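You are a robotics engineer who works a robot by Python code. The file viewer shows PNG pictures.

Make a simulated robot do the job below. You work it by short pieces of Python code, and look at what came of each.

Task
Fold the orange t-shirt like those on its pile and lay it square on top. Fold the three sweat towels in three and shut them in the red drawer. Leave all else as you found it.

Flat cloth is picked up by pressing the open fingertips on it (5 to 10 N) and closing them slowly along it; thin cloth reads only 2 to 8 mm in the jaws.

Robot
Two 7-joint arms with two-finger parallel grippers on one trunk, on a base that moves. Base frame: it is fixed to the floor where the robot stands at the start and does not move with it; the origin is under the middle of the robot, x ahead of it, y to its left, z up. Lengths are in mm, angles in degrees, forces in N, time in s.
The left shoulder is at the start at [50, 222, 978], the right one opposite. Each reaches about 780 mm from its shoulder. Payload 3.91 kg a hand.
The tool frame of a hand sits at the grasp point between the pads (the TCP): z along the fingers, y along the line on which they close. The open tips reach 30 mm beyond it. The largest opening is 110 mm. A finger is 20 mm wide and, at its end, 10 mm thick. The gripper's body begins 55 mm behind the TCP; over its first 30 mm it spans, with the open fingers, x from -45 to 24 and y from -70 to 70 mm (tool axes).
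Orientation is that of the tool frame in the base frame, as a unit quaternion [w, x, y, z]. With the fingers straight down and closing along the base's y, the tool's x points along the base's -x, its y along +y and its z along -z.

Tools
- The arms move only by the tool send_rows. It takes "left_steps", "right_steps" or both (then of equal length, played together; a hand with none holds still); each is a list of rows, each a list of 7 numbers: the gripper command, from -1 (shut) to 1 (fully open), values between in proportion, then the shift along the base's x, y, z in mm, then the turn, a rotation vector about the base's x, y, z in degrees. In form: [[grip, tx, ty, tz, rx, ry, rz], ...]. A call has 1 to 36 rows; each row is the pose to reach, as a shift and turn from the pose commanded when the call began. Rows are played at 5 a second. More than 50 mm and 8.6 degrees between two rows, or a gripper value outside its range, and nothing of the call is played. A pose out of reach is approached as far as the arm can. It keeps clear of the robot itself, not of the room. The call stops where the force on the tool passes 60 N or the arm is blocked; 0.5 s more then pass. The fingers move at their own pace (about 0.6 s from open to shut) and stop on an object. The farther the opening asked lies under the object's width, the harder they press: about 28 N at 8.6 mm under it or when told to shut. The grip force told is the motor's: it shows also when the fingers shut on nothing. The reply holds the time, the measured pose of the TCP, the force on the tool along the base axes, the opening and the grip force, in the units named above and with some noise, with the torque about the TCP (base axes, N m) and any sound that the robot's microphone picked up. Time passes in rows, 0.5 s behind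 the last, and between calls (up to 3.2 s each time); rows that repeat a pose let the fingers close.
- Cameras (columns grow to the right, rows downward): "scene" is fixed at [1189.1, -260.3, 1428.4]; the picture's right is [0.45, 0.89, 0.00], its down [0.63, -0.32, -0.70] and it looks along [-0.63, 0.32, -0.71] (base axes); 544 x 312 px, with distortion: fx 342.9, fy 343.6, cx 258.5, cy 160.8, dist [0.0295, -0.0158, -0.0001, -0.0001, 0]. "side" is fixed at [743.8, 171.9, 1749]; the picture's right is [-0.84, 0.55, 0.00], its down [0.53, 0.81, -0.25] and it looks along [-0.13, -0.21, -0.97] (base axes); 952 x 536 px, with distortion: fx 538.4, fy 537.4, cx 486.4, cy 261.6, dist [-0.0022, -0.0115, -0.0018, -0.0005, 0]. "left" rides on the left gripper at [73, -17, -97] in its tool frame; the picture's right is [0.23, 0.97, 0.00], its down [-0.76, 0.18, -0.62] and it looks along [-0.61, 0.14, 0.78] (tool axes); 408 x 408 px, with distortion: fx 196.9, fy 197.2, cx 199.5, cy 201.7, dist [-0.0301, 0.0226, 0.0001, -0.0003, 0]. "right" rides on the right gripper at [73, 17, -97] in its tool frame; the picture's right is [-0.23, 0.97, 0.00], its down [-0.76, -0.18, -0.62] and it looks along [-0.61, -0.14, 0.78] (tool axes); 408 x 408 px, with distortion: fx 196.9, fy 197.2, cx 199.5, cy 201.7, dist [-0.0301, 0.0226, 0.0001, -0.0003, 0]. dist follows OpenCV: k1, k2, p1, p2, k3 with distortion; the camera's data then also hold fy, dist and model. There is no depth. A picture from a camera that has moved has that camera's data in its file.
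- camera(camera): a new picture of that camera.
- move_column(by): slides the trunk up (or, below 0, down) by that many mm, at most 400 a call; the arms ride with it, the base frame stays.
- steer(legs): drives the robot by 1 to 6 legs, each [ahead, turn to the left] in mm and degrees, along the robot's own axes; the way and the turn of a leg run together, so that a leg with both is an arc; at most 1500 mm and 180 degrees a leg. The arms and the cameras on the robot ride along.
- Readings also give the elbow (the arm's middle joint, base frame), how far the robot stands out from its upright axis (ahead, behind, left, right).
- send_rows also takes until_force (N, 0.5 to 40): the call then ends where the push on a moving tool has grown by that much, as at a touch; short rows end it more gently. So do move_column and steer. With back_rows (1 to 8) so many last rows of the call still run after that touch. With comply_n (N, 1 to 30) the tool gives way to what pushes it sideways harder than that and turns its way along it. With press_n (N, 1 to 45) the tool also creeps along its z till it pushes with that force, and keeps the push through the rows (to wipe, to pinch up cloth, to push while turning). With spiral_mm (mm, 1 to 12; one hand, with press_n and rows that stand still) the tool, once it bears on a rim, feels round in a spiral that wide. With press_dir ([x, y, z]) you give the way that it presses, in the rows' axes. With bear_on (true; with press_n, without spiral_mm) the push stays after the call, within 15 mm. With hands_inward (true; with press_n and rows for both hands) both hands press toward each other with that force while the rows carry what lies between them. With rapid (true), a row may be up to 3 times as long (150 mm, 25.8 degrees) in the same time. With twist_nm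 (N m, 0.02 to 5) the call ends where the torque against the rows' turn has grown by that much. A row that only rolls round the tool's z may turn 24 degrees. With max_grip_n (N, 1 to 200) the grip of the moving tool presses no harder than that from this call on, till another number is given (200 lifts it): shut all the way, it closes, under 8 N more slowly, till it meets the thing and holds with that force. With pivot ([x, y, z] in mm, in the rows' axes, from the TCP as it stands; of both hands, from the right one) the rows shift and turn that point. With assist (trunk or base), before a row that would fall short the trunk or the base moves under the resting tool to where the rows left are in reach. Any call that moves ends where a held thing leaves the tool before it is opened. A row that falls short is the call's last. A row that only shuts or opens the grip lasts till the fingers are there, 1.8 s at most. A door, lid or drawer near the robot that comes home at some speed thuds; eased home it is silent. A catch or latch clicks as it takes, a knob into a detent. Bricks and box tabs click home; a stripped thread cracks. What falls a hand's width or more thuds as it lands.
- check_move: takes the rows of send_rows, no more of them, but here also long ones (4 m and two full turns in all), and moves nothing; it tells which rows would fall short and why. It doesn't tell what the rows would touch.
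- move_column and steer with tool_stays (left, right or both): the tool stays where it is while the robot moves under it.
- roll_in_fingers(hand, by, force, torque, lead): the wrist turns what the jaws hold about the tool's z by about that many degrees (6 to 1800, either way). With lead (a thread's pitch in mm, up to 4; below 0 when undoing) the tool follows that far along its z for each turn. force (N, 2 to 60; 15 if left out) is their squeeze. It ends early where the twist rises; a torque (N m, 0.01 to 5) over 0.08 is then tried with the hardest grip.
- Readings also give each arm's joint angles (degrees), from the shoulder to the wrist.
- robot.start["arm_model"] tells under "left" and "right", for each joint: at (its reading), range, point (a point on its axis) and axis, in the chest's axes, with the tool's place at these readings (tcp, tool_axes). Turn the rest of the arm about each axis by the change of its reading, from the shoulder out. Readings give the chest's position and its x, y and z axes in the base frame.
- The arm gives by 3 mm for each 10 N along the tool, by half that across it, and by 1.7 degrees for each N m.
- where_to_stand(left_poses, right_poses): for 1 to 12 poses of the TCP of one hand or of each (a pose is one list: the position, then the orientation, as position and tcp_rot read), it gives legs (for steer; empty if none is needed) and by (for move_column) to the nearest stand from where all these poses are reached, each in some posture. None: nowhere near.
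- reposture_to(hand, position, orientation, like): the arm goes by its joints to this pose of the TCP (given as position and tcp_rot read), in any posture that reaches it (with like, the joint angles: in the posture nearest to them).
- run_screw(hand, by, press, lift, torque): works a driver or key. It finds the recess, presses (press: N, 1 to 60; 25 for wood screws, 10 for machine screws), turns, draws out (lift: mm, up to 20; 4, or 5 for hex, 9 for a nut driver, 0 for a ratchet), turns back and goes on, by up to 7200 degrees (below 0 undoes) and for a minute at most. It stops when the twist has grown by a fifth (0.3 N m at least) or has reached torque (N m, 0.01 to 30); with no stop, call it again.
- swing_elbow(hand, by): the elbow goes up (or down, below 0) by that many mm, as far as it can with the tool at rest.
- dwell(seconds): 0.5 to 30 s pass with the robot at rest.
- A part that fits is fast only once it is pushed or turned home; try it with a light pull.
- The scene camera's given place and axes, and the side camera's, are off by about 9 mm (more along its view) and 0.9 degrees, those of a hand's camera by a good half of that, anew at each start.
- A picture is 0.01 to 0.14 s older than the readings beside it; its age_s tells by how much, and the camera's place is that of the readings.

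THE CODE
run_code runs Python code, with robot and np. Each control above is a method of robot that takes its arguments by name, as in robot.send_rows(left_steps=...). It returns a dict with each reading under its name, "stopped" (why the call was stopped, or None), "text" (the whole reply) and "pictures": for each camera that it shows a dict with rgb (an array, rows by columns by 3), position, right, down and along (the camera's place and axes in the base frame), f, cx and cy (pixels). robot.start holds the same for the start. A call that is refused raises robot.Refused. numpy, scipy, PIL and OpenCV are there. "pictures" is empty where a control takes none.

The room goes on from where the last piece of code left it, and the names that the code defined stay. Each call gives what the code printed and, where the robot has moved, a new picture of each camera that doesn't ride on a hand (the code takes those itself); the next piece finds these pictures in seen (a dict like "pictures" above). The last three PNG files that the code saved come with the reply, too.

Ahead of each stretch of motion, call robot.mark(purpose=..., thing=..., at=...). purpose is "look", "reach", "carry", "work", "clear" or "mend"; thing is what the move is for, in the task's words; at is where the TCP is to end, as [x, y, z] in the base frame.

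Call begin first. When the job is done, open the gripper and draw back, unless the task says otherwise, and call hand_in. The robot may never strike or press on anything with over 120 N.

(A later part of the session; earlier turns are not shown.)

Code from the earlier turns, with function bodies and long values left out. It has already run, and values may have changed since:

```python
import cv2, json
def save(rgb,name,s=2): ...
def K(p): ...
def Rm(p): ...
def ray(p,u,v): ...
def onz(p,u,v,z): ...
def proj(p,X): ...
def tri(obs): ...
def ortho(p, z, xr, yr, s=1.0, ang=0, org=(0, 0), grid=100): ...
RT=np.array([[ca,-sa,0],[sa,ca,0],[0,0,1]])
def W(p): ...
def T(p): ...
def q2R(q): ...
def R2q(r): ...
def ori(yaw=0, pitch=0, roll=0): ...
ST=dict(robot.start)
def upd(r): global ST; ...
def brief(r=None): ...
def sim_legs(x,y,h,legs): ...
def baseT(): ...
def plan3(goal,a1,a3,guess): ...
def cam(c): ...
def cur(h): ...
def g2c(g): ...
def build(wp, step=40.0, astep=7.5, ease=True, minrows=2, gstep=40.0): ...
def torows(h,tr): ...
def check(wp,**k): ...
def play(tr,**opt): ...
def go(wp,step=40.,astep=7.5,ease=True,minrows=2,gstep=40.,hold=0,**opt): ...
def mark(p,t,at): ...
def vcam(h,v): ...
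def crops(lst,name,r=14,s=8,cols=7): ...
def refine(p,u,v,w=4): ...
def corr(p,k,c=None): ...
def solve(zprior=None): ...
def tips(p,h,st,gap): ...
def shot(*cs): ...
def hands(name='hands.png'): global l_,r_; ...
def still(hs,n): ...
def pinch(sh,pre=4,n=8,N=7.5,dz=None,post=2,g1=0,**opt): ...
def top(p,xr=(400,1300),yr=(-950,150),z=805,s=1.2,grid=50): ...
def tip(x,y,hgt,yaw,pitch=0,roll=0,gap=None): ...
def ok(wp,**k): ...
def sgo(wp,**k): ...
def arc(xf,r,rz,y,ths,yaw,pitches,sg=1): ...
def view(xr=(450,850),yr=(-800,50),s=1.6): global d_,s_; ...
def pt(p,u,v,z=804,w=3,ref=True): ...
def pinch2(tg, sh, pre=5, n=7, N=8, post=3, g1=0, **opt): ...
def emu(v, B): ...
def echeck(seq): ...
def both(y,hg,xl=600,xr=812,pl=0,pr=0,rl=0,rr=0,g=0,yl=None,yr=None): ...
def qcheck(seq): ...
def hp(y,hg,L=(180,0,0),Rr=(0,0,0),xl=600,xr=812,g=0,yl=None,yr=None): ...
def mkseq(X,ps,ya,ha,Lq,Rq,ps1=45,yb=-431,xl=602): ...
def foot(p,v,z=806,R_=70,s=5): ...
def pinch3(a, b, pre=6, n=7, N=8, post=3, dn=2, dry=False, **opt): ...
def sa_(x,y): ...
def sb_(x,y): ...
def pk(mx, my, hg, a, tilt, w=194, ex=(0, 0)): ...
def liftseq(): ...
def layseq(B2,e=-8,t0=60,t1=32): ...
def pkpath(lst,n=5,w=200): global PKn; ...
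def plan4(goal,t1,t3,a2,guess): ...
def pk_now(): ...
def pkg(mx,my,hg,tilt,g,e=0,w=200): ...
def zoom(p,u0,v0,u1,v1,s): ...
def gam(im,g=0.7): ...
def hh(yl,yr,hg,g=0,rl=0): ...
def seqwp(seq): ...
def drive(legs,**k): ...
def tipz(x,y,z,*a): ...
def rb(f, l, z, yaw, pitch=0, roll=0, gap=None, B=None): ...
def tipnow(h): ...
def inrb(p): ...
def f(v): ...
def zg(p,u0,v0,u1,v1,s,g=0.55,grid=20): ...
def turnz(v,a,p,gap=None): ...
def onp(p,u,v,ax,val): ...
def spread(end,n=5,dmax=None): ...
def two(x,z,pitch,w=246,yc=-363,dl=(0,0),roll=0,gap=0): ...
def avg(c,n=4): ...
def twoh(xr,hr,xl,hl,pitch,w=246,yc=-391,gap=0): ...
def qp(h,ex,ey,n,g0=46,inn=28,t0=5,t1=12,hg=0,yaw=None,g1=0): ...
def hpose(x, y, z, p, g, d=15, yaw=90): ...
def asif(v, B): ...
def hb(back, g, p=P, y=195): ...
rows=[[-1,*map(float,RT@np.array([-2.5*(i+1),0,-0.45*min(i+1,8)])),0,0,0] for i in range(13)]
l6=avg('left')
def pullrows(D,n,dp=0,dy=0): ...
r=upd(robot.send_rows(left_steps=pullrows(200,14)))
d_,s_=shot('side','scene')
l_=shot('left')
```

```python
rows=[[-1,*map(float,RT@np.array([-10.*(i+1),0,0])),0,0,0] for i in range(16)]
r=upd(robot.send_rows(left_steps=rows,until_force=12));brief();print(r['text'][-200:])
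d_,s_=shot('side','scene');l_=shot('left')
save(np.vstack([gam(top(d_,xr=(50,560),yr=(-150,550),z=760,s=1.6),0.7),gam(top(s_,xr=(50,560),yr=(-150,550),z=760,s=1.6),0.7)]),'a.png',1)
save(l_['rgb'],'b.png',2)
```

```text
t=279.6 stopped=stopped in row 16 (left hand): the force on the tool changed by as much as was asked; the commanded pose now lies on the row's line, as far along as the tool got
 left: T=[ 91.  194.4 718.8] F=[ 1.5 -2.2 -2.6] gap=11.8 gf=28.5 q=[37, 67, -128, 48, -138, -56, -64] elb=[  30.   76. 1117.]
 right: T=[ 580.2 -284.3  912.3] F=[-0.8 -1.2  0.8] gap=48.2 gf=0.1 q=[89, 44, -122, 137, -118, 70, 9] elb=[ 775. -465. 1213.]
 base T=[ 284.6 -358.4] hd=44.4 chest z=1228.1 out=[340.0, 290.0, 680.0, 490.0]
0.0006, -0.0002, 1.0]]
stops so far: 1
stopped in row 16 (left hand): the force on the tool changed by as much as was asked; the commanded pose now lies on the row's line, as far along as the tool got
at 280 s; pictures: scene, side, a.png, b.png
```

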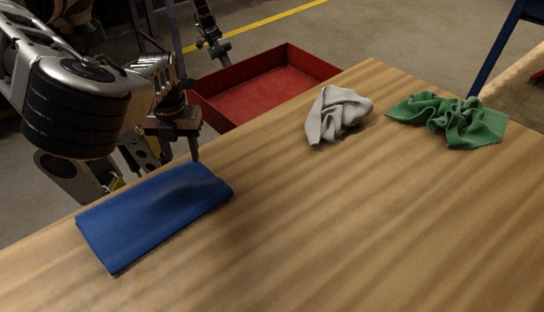

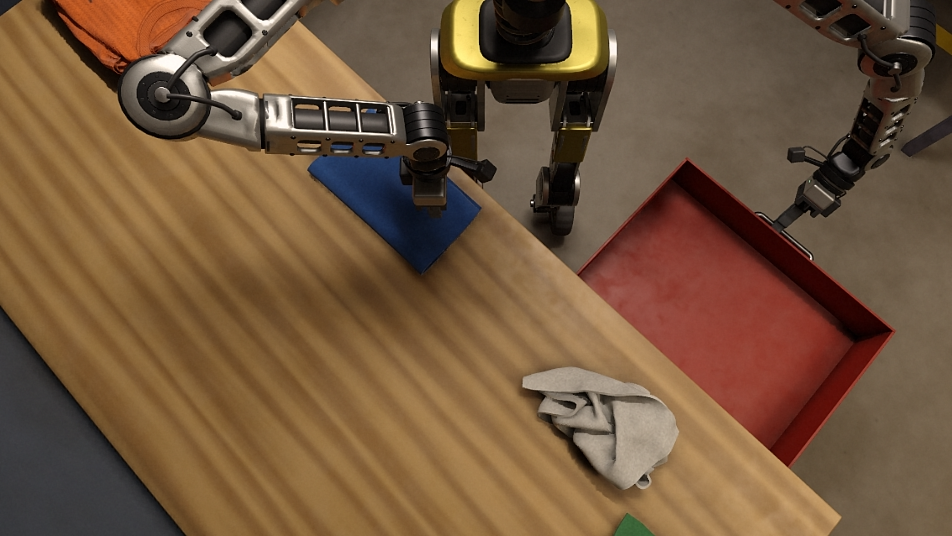

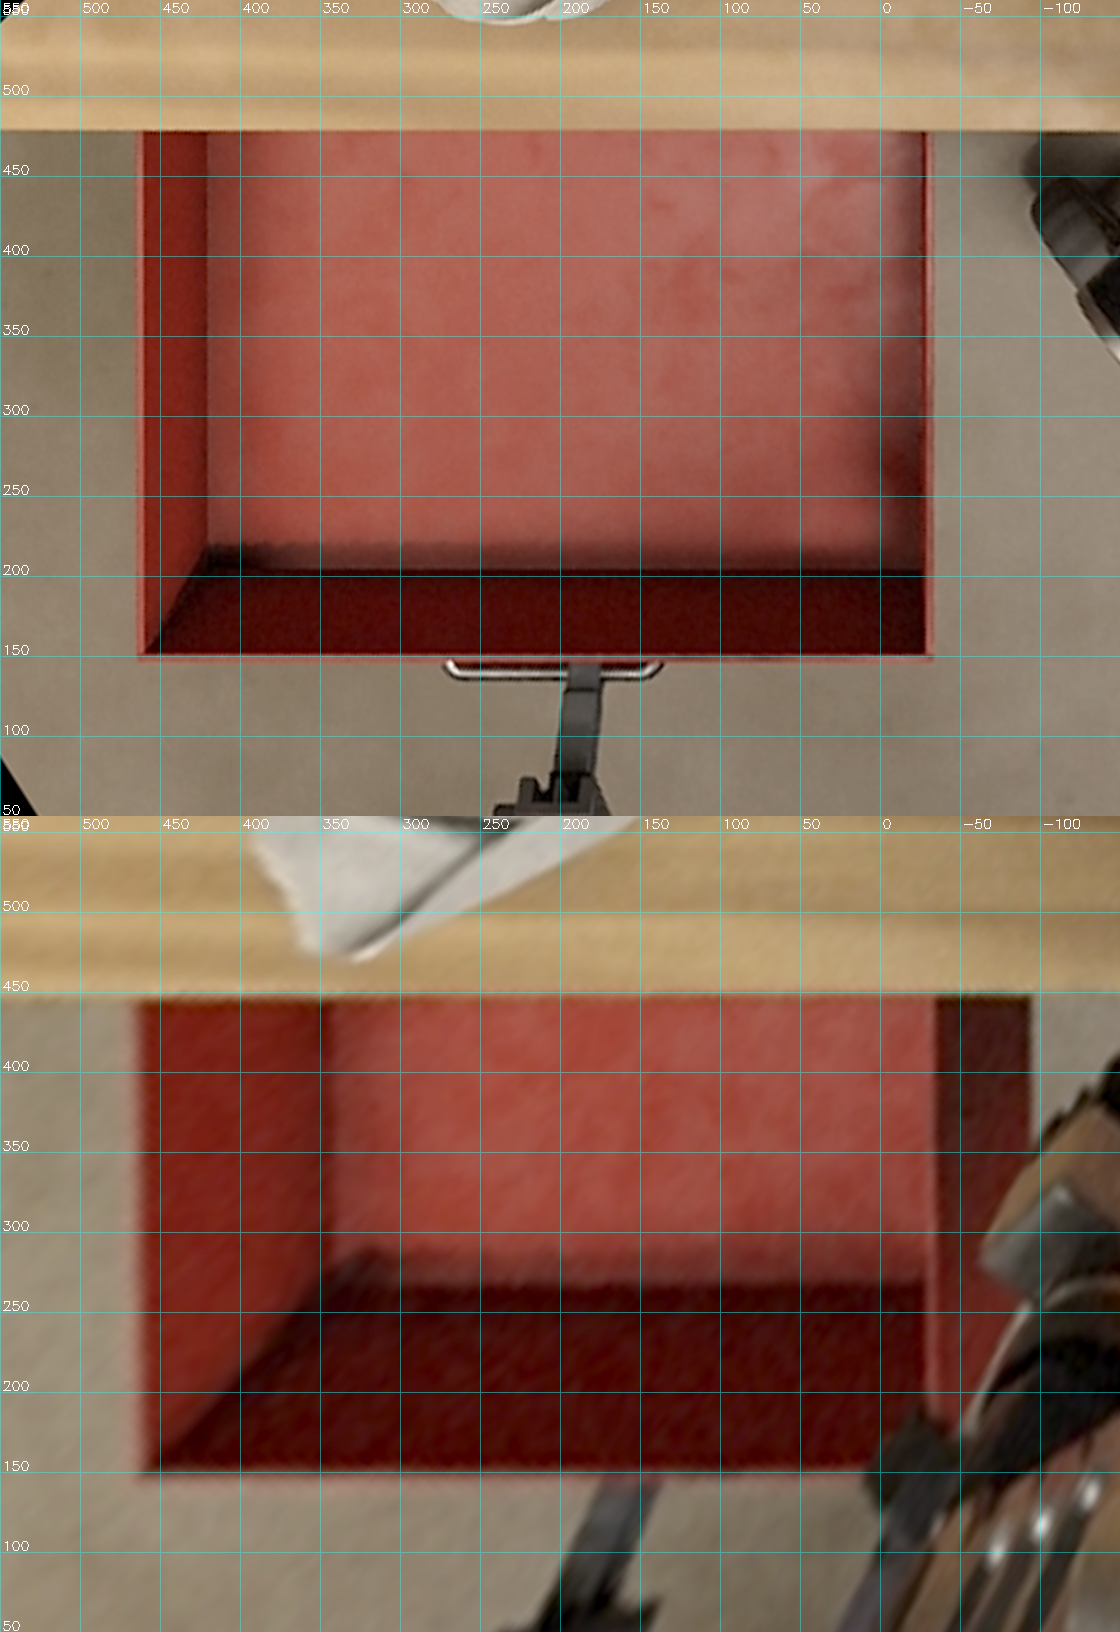

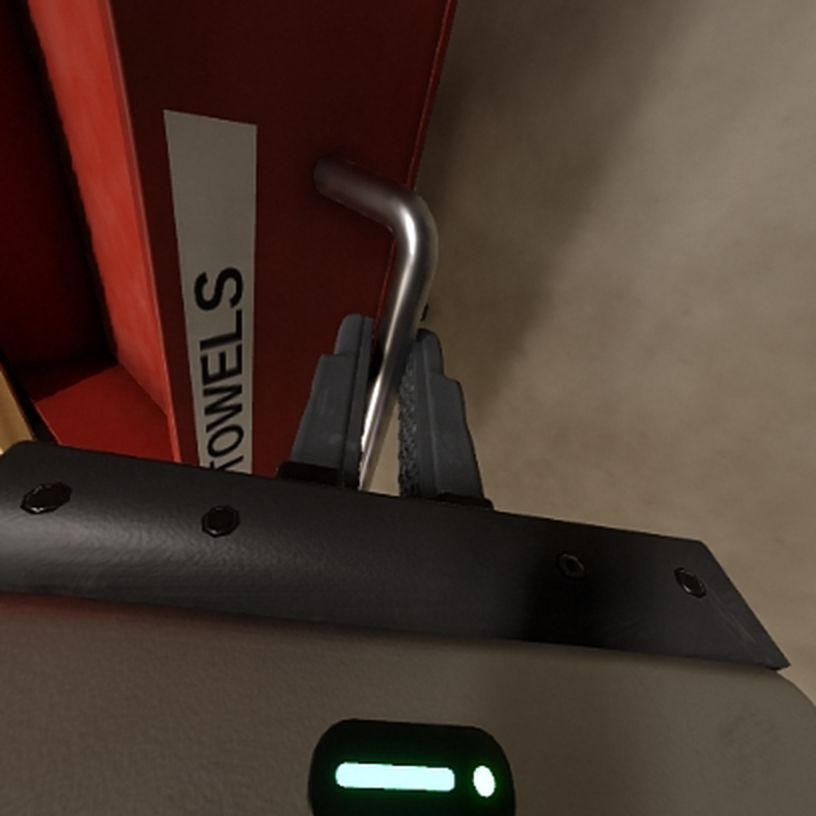

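```python
for n,o in [('hip FL',[(s_,143,88),(d_,583,108)]),('hip FR',[(s_,32,122),(d_,468,40)]),('knee L',[(s_,160,150),(d_,533,190)]),('knee R',[(s_,74,185),(d_,460,135)])]:
    X,e=tri(o);print(n,np.round(T(X)-[284.6,-363,0]),e)
for z in (700,750,800,850):
    print(z,[np.round(inrb(T(onz(d_,u,v,z)))[:2]).tolist() for u,v in [(432,60),(616,60),(520,80),(445,75),(600,75)]])
for z in (400,450,500,550): print(z,np.round(inrb(T(onz(d_,570,160,z)))[:2]))
print(ST['chest position'],ST['stands out'])
```

```text
hip FL [ -7. 141. 886.] [3.1, 3.1]
hip FR [  32. -117.  910.] [29.5, 29.5]
knee L [ 93. 130. 721.] [27.5, 27.5]
knee R [101. -88. 730.] [53.2, 53.2]
700 [[-132.0, -187.0], [-132.0, 220.0], [-82.0, 6.0], [-94.0, -158.0], [-94.0, 182.0]]
750 [[-97.0, -182.0], [-97.0, 206.0], [-49.0, 2.0], [-61.0, -154.0], [-61.0, 170.0]]
800 [[-62.0, -176.0], [-62.0, 191.0], [-17.0, -2.0], [-28.0, -150.0], [-28.0, 157.0]]
850 [[-27.0, -171.0], [-27.0, 177.0], [15.0, -5.0], [5.0, -146.0], [5.0, 145.0]]
400 [-32. 160.]
450 [ -9. 151.]
500 [ 15. 143.]
550 [ 38. 134.]
[357.5, -287.8, 1228.1] [340.0, 290.0, 680.0, 490.0]
at 280 s; pictures: none, as the robot has not moved
```

```python
c=cur('left');u=np.array([np.sin(np.radians(38)),0,-np.cos(np.radians(38))])
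Bq=(*baseT()[:2],0)
endL=asif(tip(552,-274,78,90,2,0,48),Bq);print(np.round(endL))
L=[[*c[:6],24],[*(c[:3]-35*u),90,38,0,30],[105,150,830,100,28,0,40],[230,10,895,118,12,0,48],endL]
mark('clear','red drawer',endL)
r=sgo({'left':L},step=45,gstep=20)
if r:
    mark('reach','blue sweat towel',tip(530,-274,5,90,8))
    drive([[0,-baseT()[2]]])
view(xr=(450,800),yr=(-620,-120),s=2.2)
```

```text
[ 416. -112.  910.  134.    1.    1.   48.]
15 rows: left hand would fall short: row 4, 5, 6, 7, 8, 9, 10, 11, 12, 13, 14 (row 4: joint 5 at its end (1 is at the shoulder); short by 25.0 mm and 3.0 degrees; another posture of the arm reaches the last pose; with assist the robot looks for a place from which the rows are in reach)
NOT MOVED
at 280 s; pictures: scene, side, hands.png, top.png
```

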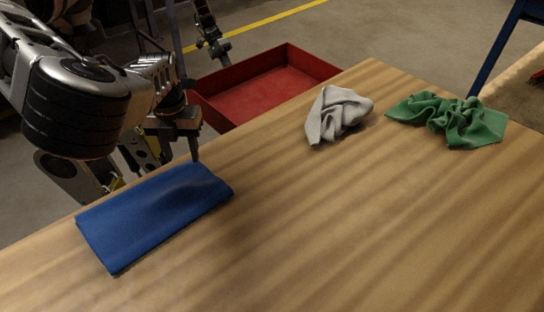

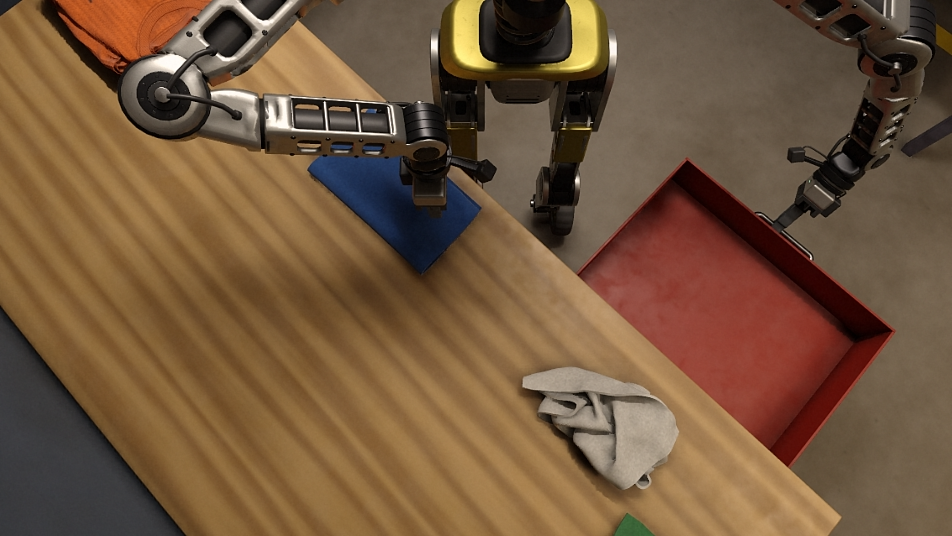

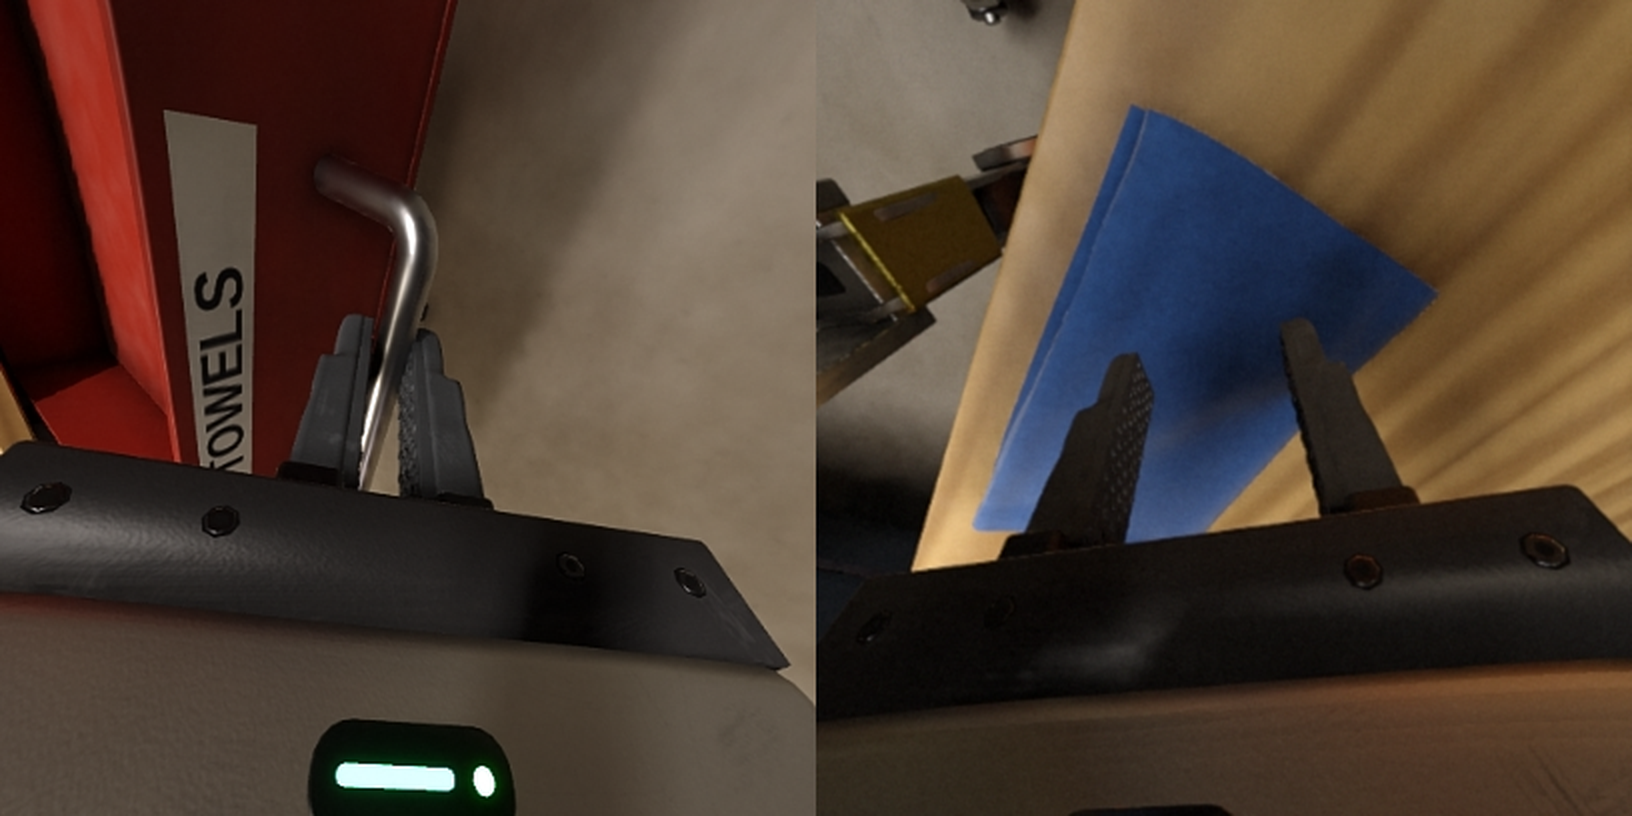

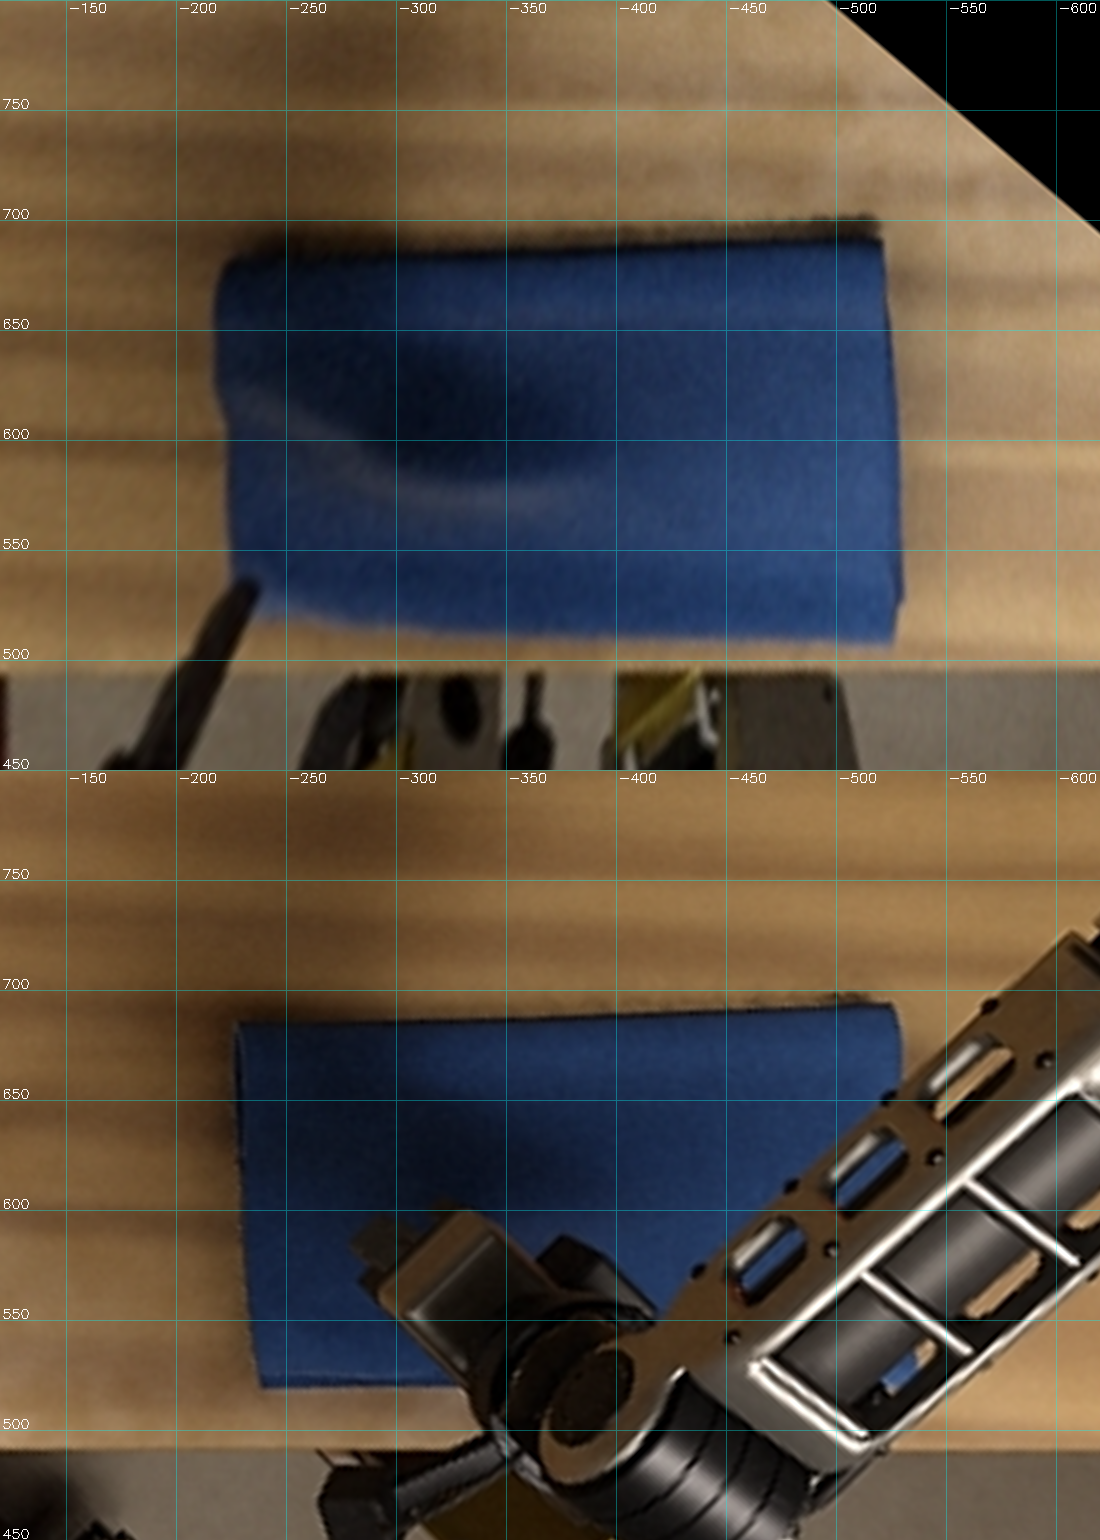

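```python
base=[[*c[:6],24],[*(c[:3]-35*u),90,38,0,30]]
cands={
'a':[[130,165,835,90,48,0,40],[290,70,880,92,45,0,48],[380,-30,905,110,25,0,48],endL],
'b':[[110,165,835,90,42,10,40],[250,80,880,100,30,20,48],[370,-30,905,120,12,15,48],endL],
'c':[[110,165,835,90,45,0,40],[260,100,880,95,38,10,48],[370,10,905,115,18,12,48],endL],
'd':[[110,165,835,90,40,15,40],[230,60,880,105,25,30,48],[350,-50,905,122,8,20,48],endL]}
for k,v in cands.items():
    print(k);check({'left':base+v},step=45,gstep=20)
```

```text
a
19 rows: every row is in reach
b
17 rows: left hand would fall short: row 10, 11, 12, 13 (row 10: joint 3, 5 at its end (1 is at the shoulder); short by 44.0 mm and 6.0 degrees; another posture of the arm reaches the last pose; with assist the robot looks for a place from which the rows are in reach)
c
17 rows: every row is in reach
d
17 rows: left hand would fall short: row 8, 9, 10, 11, 12, 13, 14, 15, 16, 17 (row 8: joint 3, 5 at its end (1 is at the shoulder); short by 20.0 mm and 3.0 degrees; another posture of the arm reaches the last pose; with assist the robot looks for a place from which the rows are in reach)
at 280 s; pictures: scene, side
```

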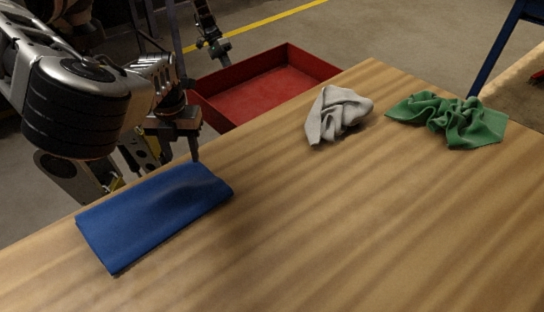

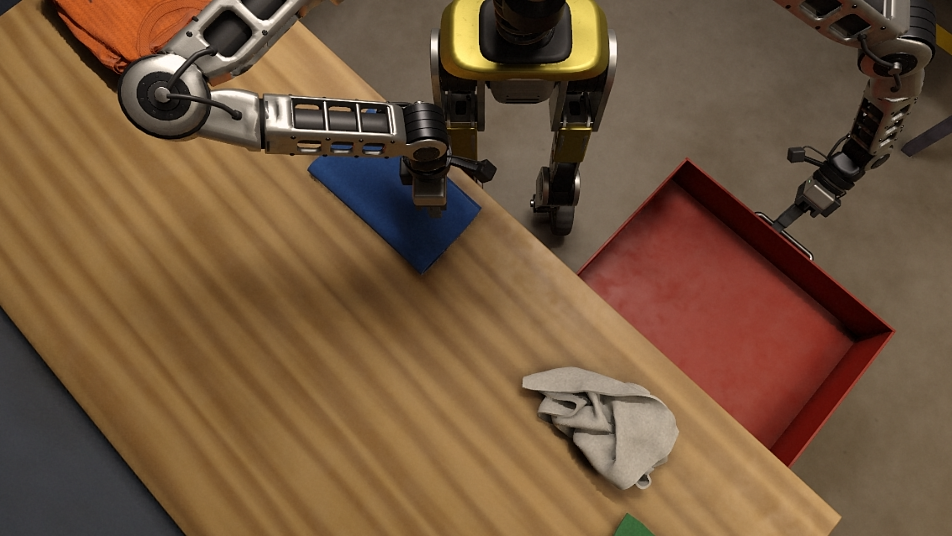

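```python
mark('clear','red drawer',endL)
go({'left':[[None]*6+[28]]},minrows=1,ease=False)
r=sgo({'left':base[1:]+cands['c']},step=45,gstep=20)
if r:
    mark('reach','blue sweat towel',tip(530,-274,5,90,8))
    drive([[0,-baseT()[2]]])
view(xr=(450,800),yr=(-620,-120),s=2.2)
```

```text
t=280.3 stopped=None
 left: T=[ 90.3 194.9 718.4] F=[ 0.1  0.8 -2.9] gap=27.8 gf=0.2 q=[38, 67, -129, 49, -139, -55, -63] elb=[  30.   77. 1119.]
 right: T=[ 580.2 -284.5  912.8] F=[-0.4 -0.3  0.7] gap=48.2 gf=0.1 q=[89, 44, -122, 137, -118, 70, 9] elb=[ 775. -465. 1214.]
 base T=[ 284.9 -358.5] hd=44.3 chest z=1228.2 out=[340.0, 290.0, 680.0, 490.0]
16 rows: every row is in reach
t=284.0 stopped=None
 left: T=[ 415.5 -112.2  910. ] F=[ 0.5  1.  -1.6] gap=46.6 gf=0.0 q=[58, 35, -90, 131, -124, 93, 6] elb=[ 217.   98. 1094.]
 right: T=[ 580.2 -284.5  912.5] F=[-0.2  0.2  1.5] gap=48.2 gf=0.1 q=[89, 44, -122, 137, -118, 70, 9] elb=[ 775. -465. 1213.]
 base T=[ 284.9 -358.5] hd=44.3 chest z=1228.0 out=[340.0, 290.0, 430.0, 490.0]
t=286.6 stopped=None
 left: T=[ 550.8 -271.1  909.9] F=[-0.1  0.8 -0.7] gap=46.6 gf=0.1 q=[59, 35, -90, 131, -124, 93, 6] elb=[ 555.   17. 1094.]
 right: T=[ 548.9 -509.8  912.4] F=[0.  0.6 1.3] gap=48.2 gf=0.0 q=[89, 44, -122, 137, -118, 70, 9] elb=[ 563. -775. 1213.]
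 base T=[ 287.2 -356.5] hd=0.2 chest z=1228.0 out=[340.0, 290.0, 430.0, 490.0]
at 287 s; pictures: scene, side, hands.png, top.png
```

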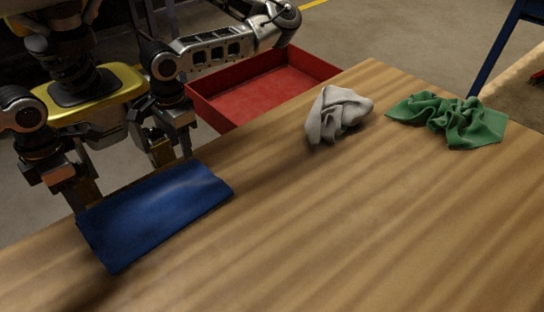

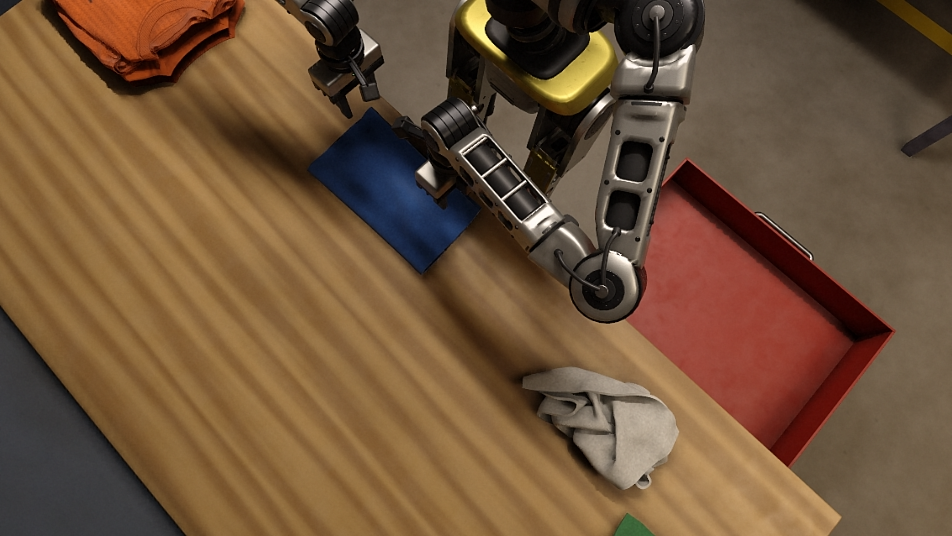

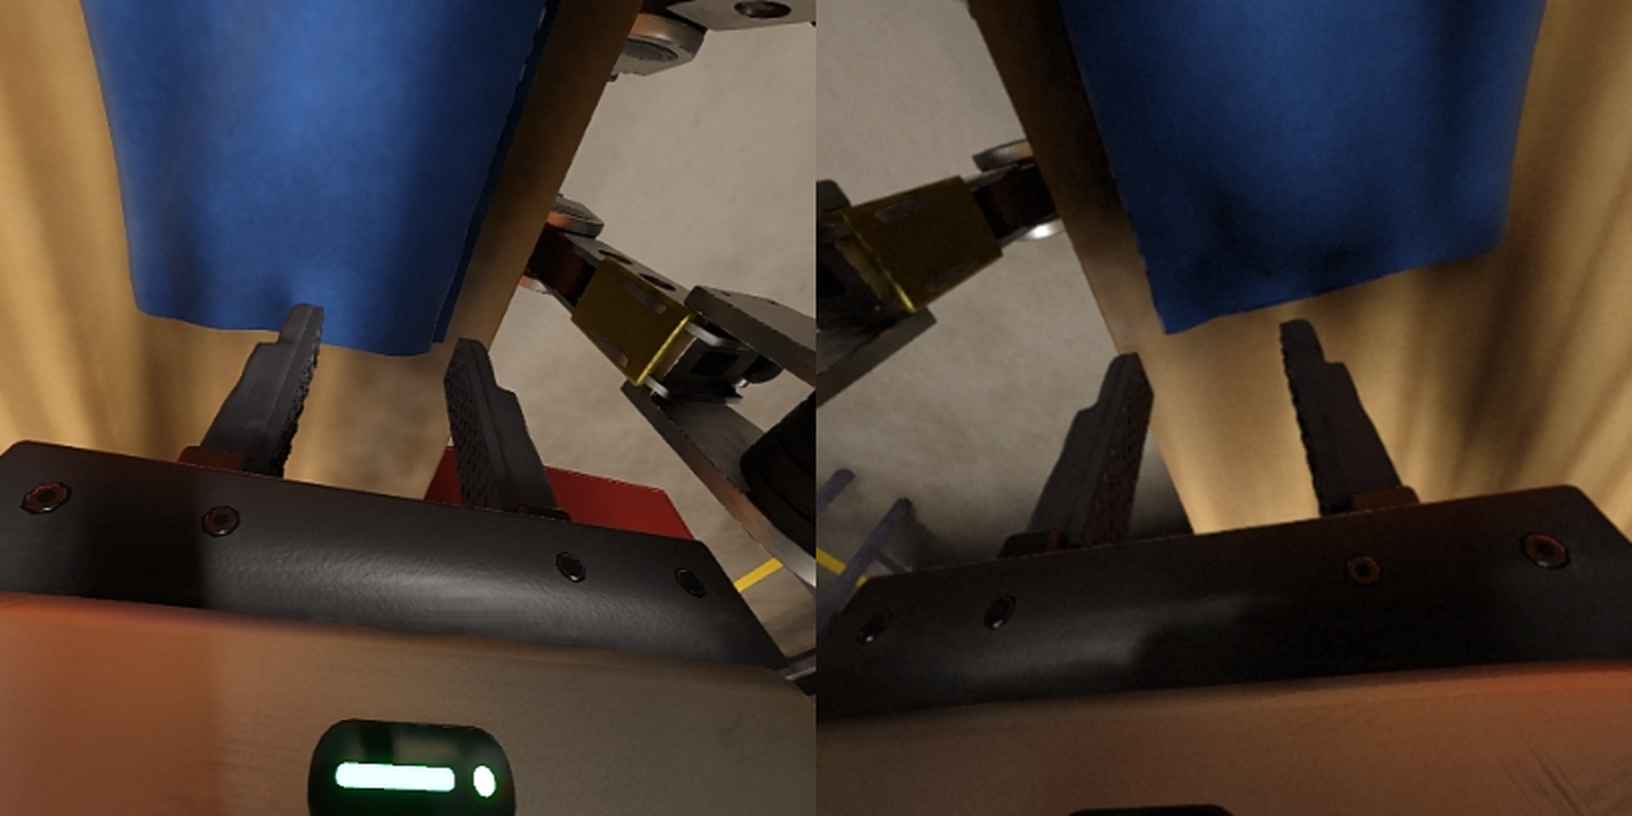

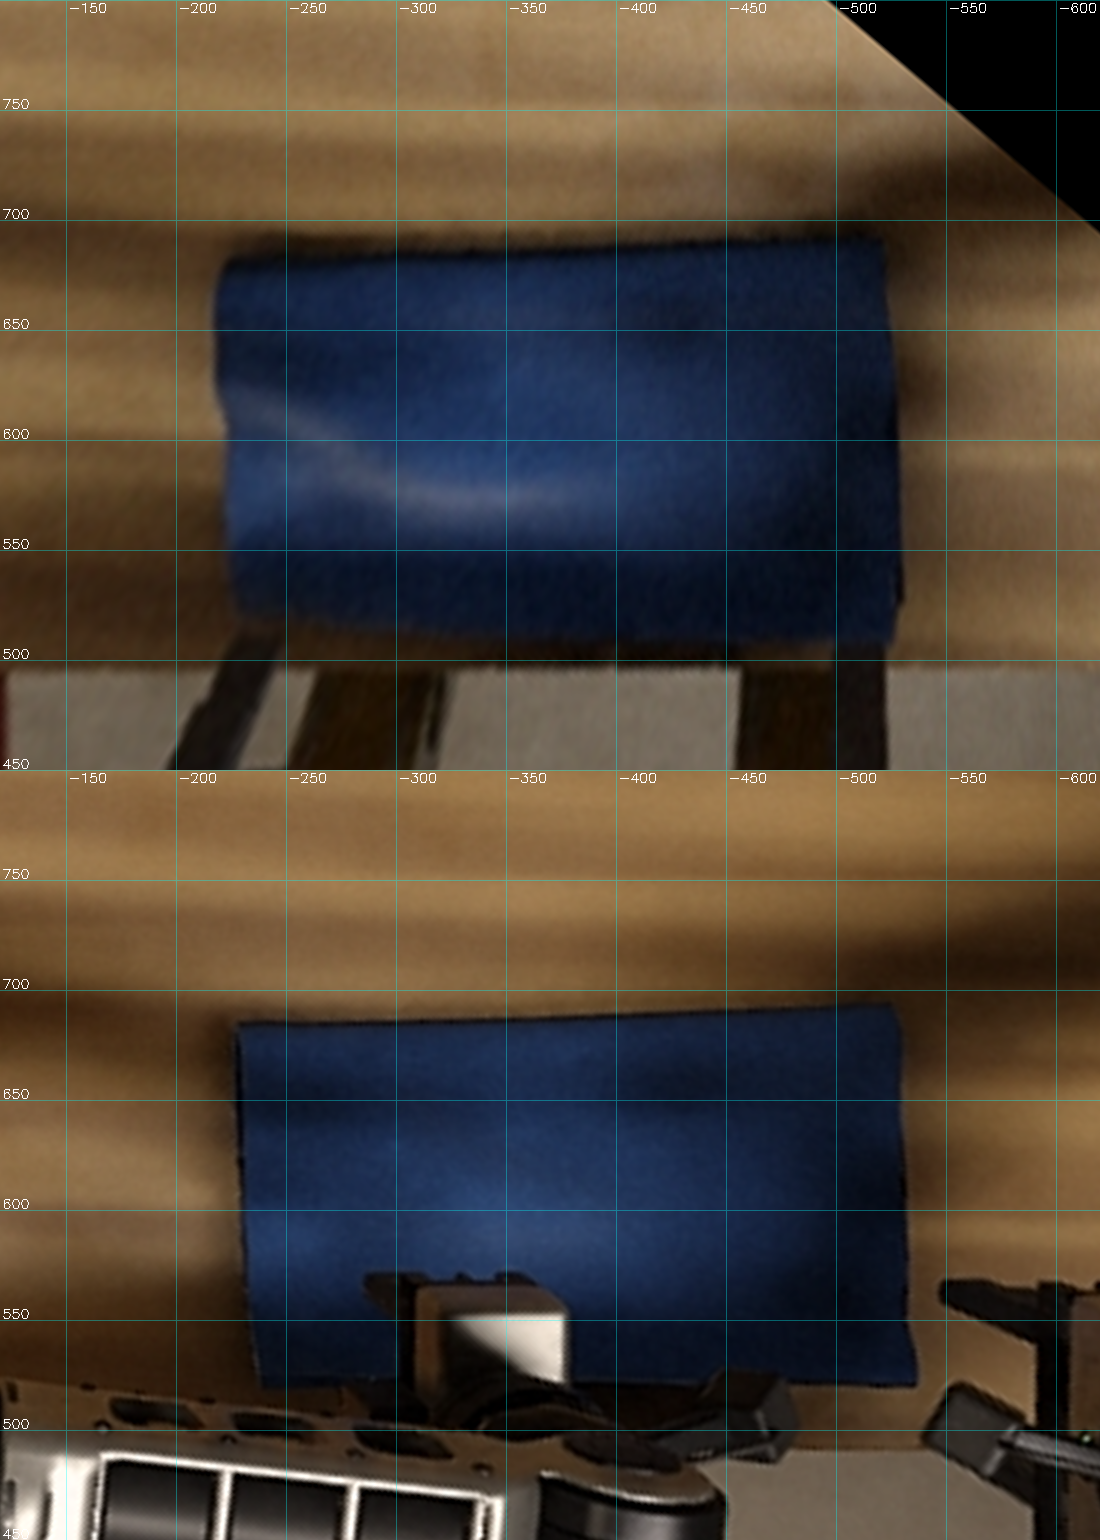

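```python
a=qp('left',520,-278,180,g0=50,inn=38,t0=7,t1=14);b=qp('right',521,-490,180,g0=50,inn=38,t0=7,t1=14)
print(np.round(a,1));print(np.round(b,1))
mark('reach','blue sweat towel',a[1])
r=sgo({'left':[a[0]],'right':[b[0]]},step=30)
if r: pinch3({'left':a[1],'right':b[1]},{'left':a[2],'right':b[2]},pre=5,n=8,N=8,post=3,dn=2)
hands()
```

```text
[[ 529.3 -278.   858.    90.     7.    -0.    50. ]
 [ 529.3 -278.   839.    90.     7.    -0.    50. ]
 [ 547.7 -278.   837.3   90.    14.    -0.     0. ]]
[[ 530.3 -490.   858.   -90.     7.    -0.    50. ]
 [ 530.3 -490.   839.   -90.     7.    -0.    50. ]
 [ 548.7 -490.   837.3  -90.    14.    -0.     0. ]]
4 rows: every row is in reach
t=288.0 stopped=None
 left: T=[ 529.1 -278.6  858.2] F=[ 0.6  1.4 -0.6] gap=49.6 gf=0.0 q=[52, 33, -99, 130, -140, 90, 10] elb=[ 541.    8. 1065.]
 right: T=[ 530.2 -489.9  857.8] F=[-0.8 -0.1  0.9] gap=48.2 gf=0.1 q=[77, 37, -125, 134, -136, 71, 20] elb=[ 575. -746. 1161.]
 base T=[ 287.3 -356.5] hd=0.2 chest z=1228.0 out=[360.0, 290.0, 430.0, 460.0]
t=291.4 stopped=None
 left: T=[ 545.4 -278.7  835.1] F=[-2.3 -1.   7.6] gap=9.5 gf=26.4 q=[50, 32, -102, 126, -151, 88, 10] elb=[ 536.    6. 1057.]
 right: T=[ 546.2 -489.3  836.1] F=[-5.   1.6  7.9] gap=7.9 gf=25.2 q=[73, 36, -127, 131, -148, 73, 24] elb=[ 572. -741. 1142.]
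 base T=[ 287.2 -356.5] hd=0.2 chest z=1228.1 out=[360.0, 290.0, 430.0, 450.0]
at 291 s; pictures: scene, side, hands.png
```

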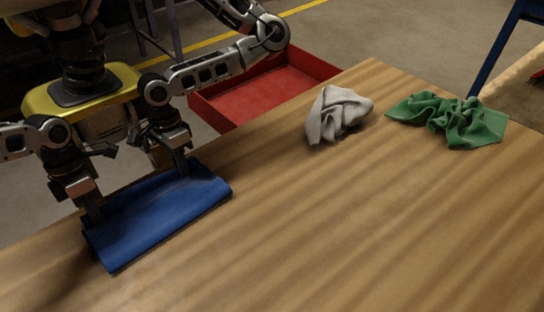

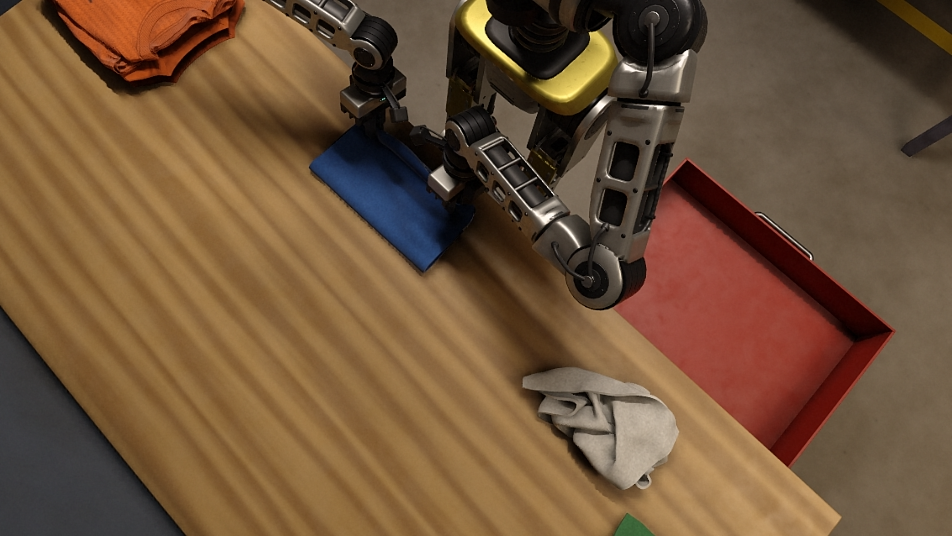

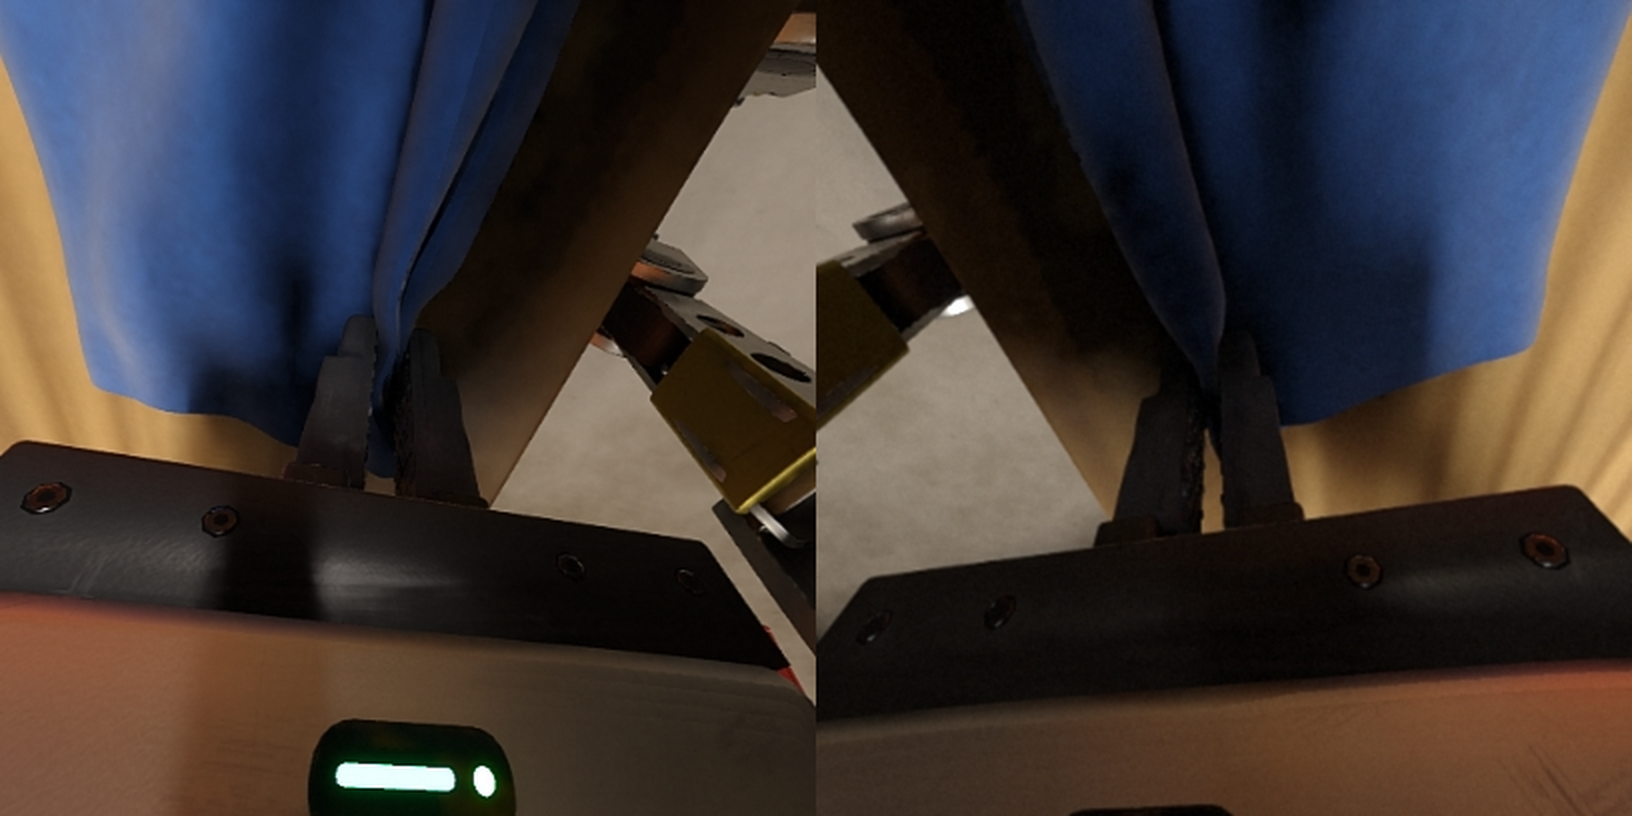

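```python
def pair(x,z,p,w=211,yc=-384,gap=0): return {'left':tipz(x,yc+w/2,z,90,p,0,gap),'right':tipz(x,yc-w/2,z,-90,p,0,gap)}
seq=[pair(562,825,12),pair(610,890,8),pair(675,960,4,yc=-386),pair(715,1020,2,yc=-388)]
mark('carry','blue sweat towel',seq[-1]['left'])
sgo(seqwp(seq),step=28)
hands();s_,d_=avg('scene'),avg('side')
save(np.hstack([zg(s_,60,100,280,290,4,0.5),zg(d_,260,100,450,290,4,0.5)]),'a.png',1)
```

```text
11 rows: every row is in reach
t=294.5 stopped=None
 left: T=[ 716.4 -281.2 1045.9] F=[-0.1 -0.3 -1.6] gap=8.5 gf=23.4 q=[78, 27, -74, 102, -100, 101, -18] elb=[ 607.  -18. 1179.]
 right: T=[ 716.1 -493.6 1048.1] F=[-1.2  0.7 -2.1] gap=6.3 gf=21.5 q=[102, 38, -104, 107, -85, 81, -22] elb=[ 579. -747. 1278.]
 base T=[ 287.3 -356.5] hd=0.2 chest z=1229.0 out=[480.0, 290.0, 400.0, 450.0]
at 296 s; pictures: scene, side, hands.png, a.png
```

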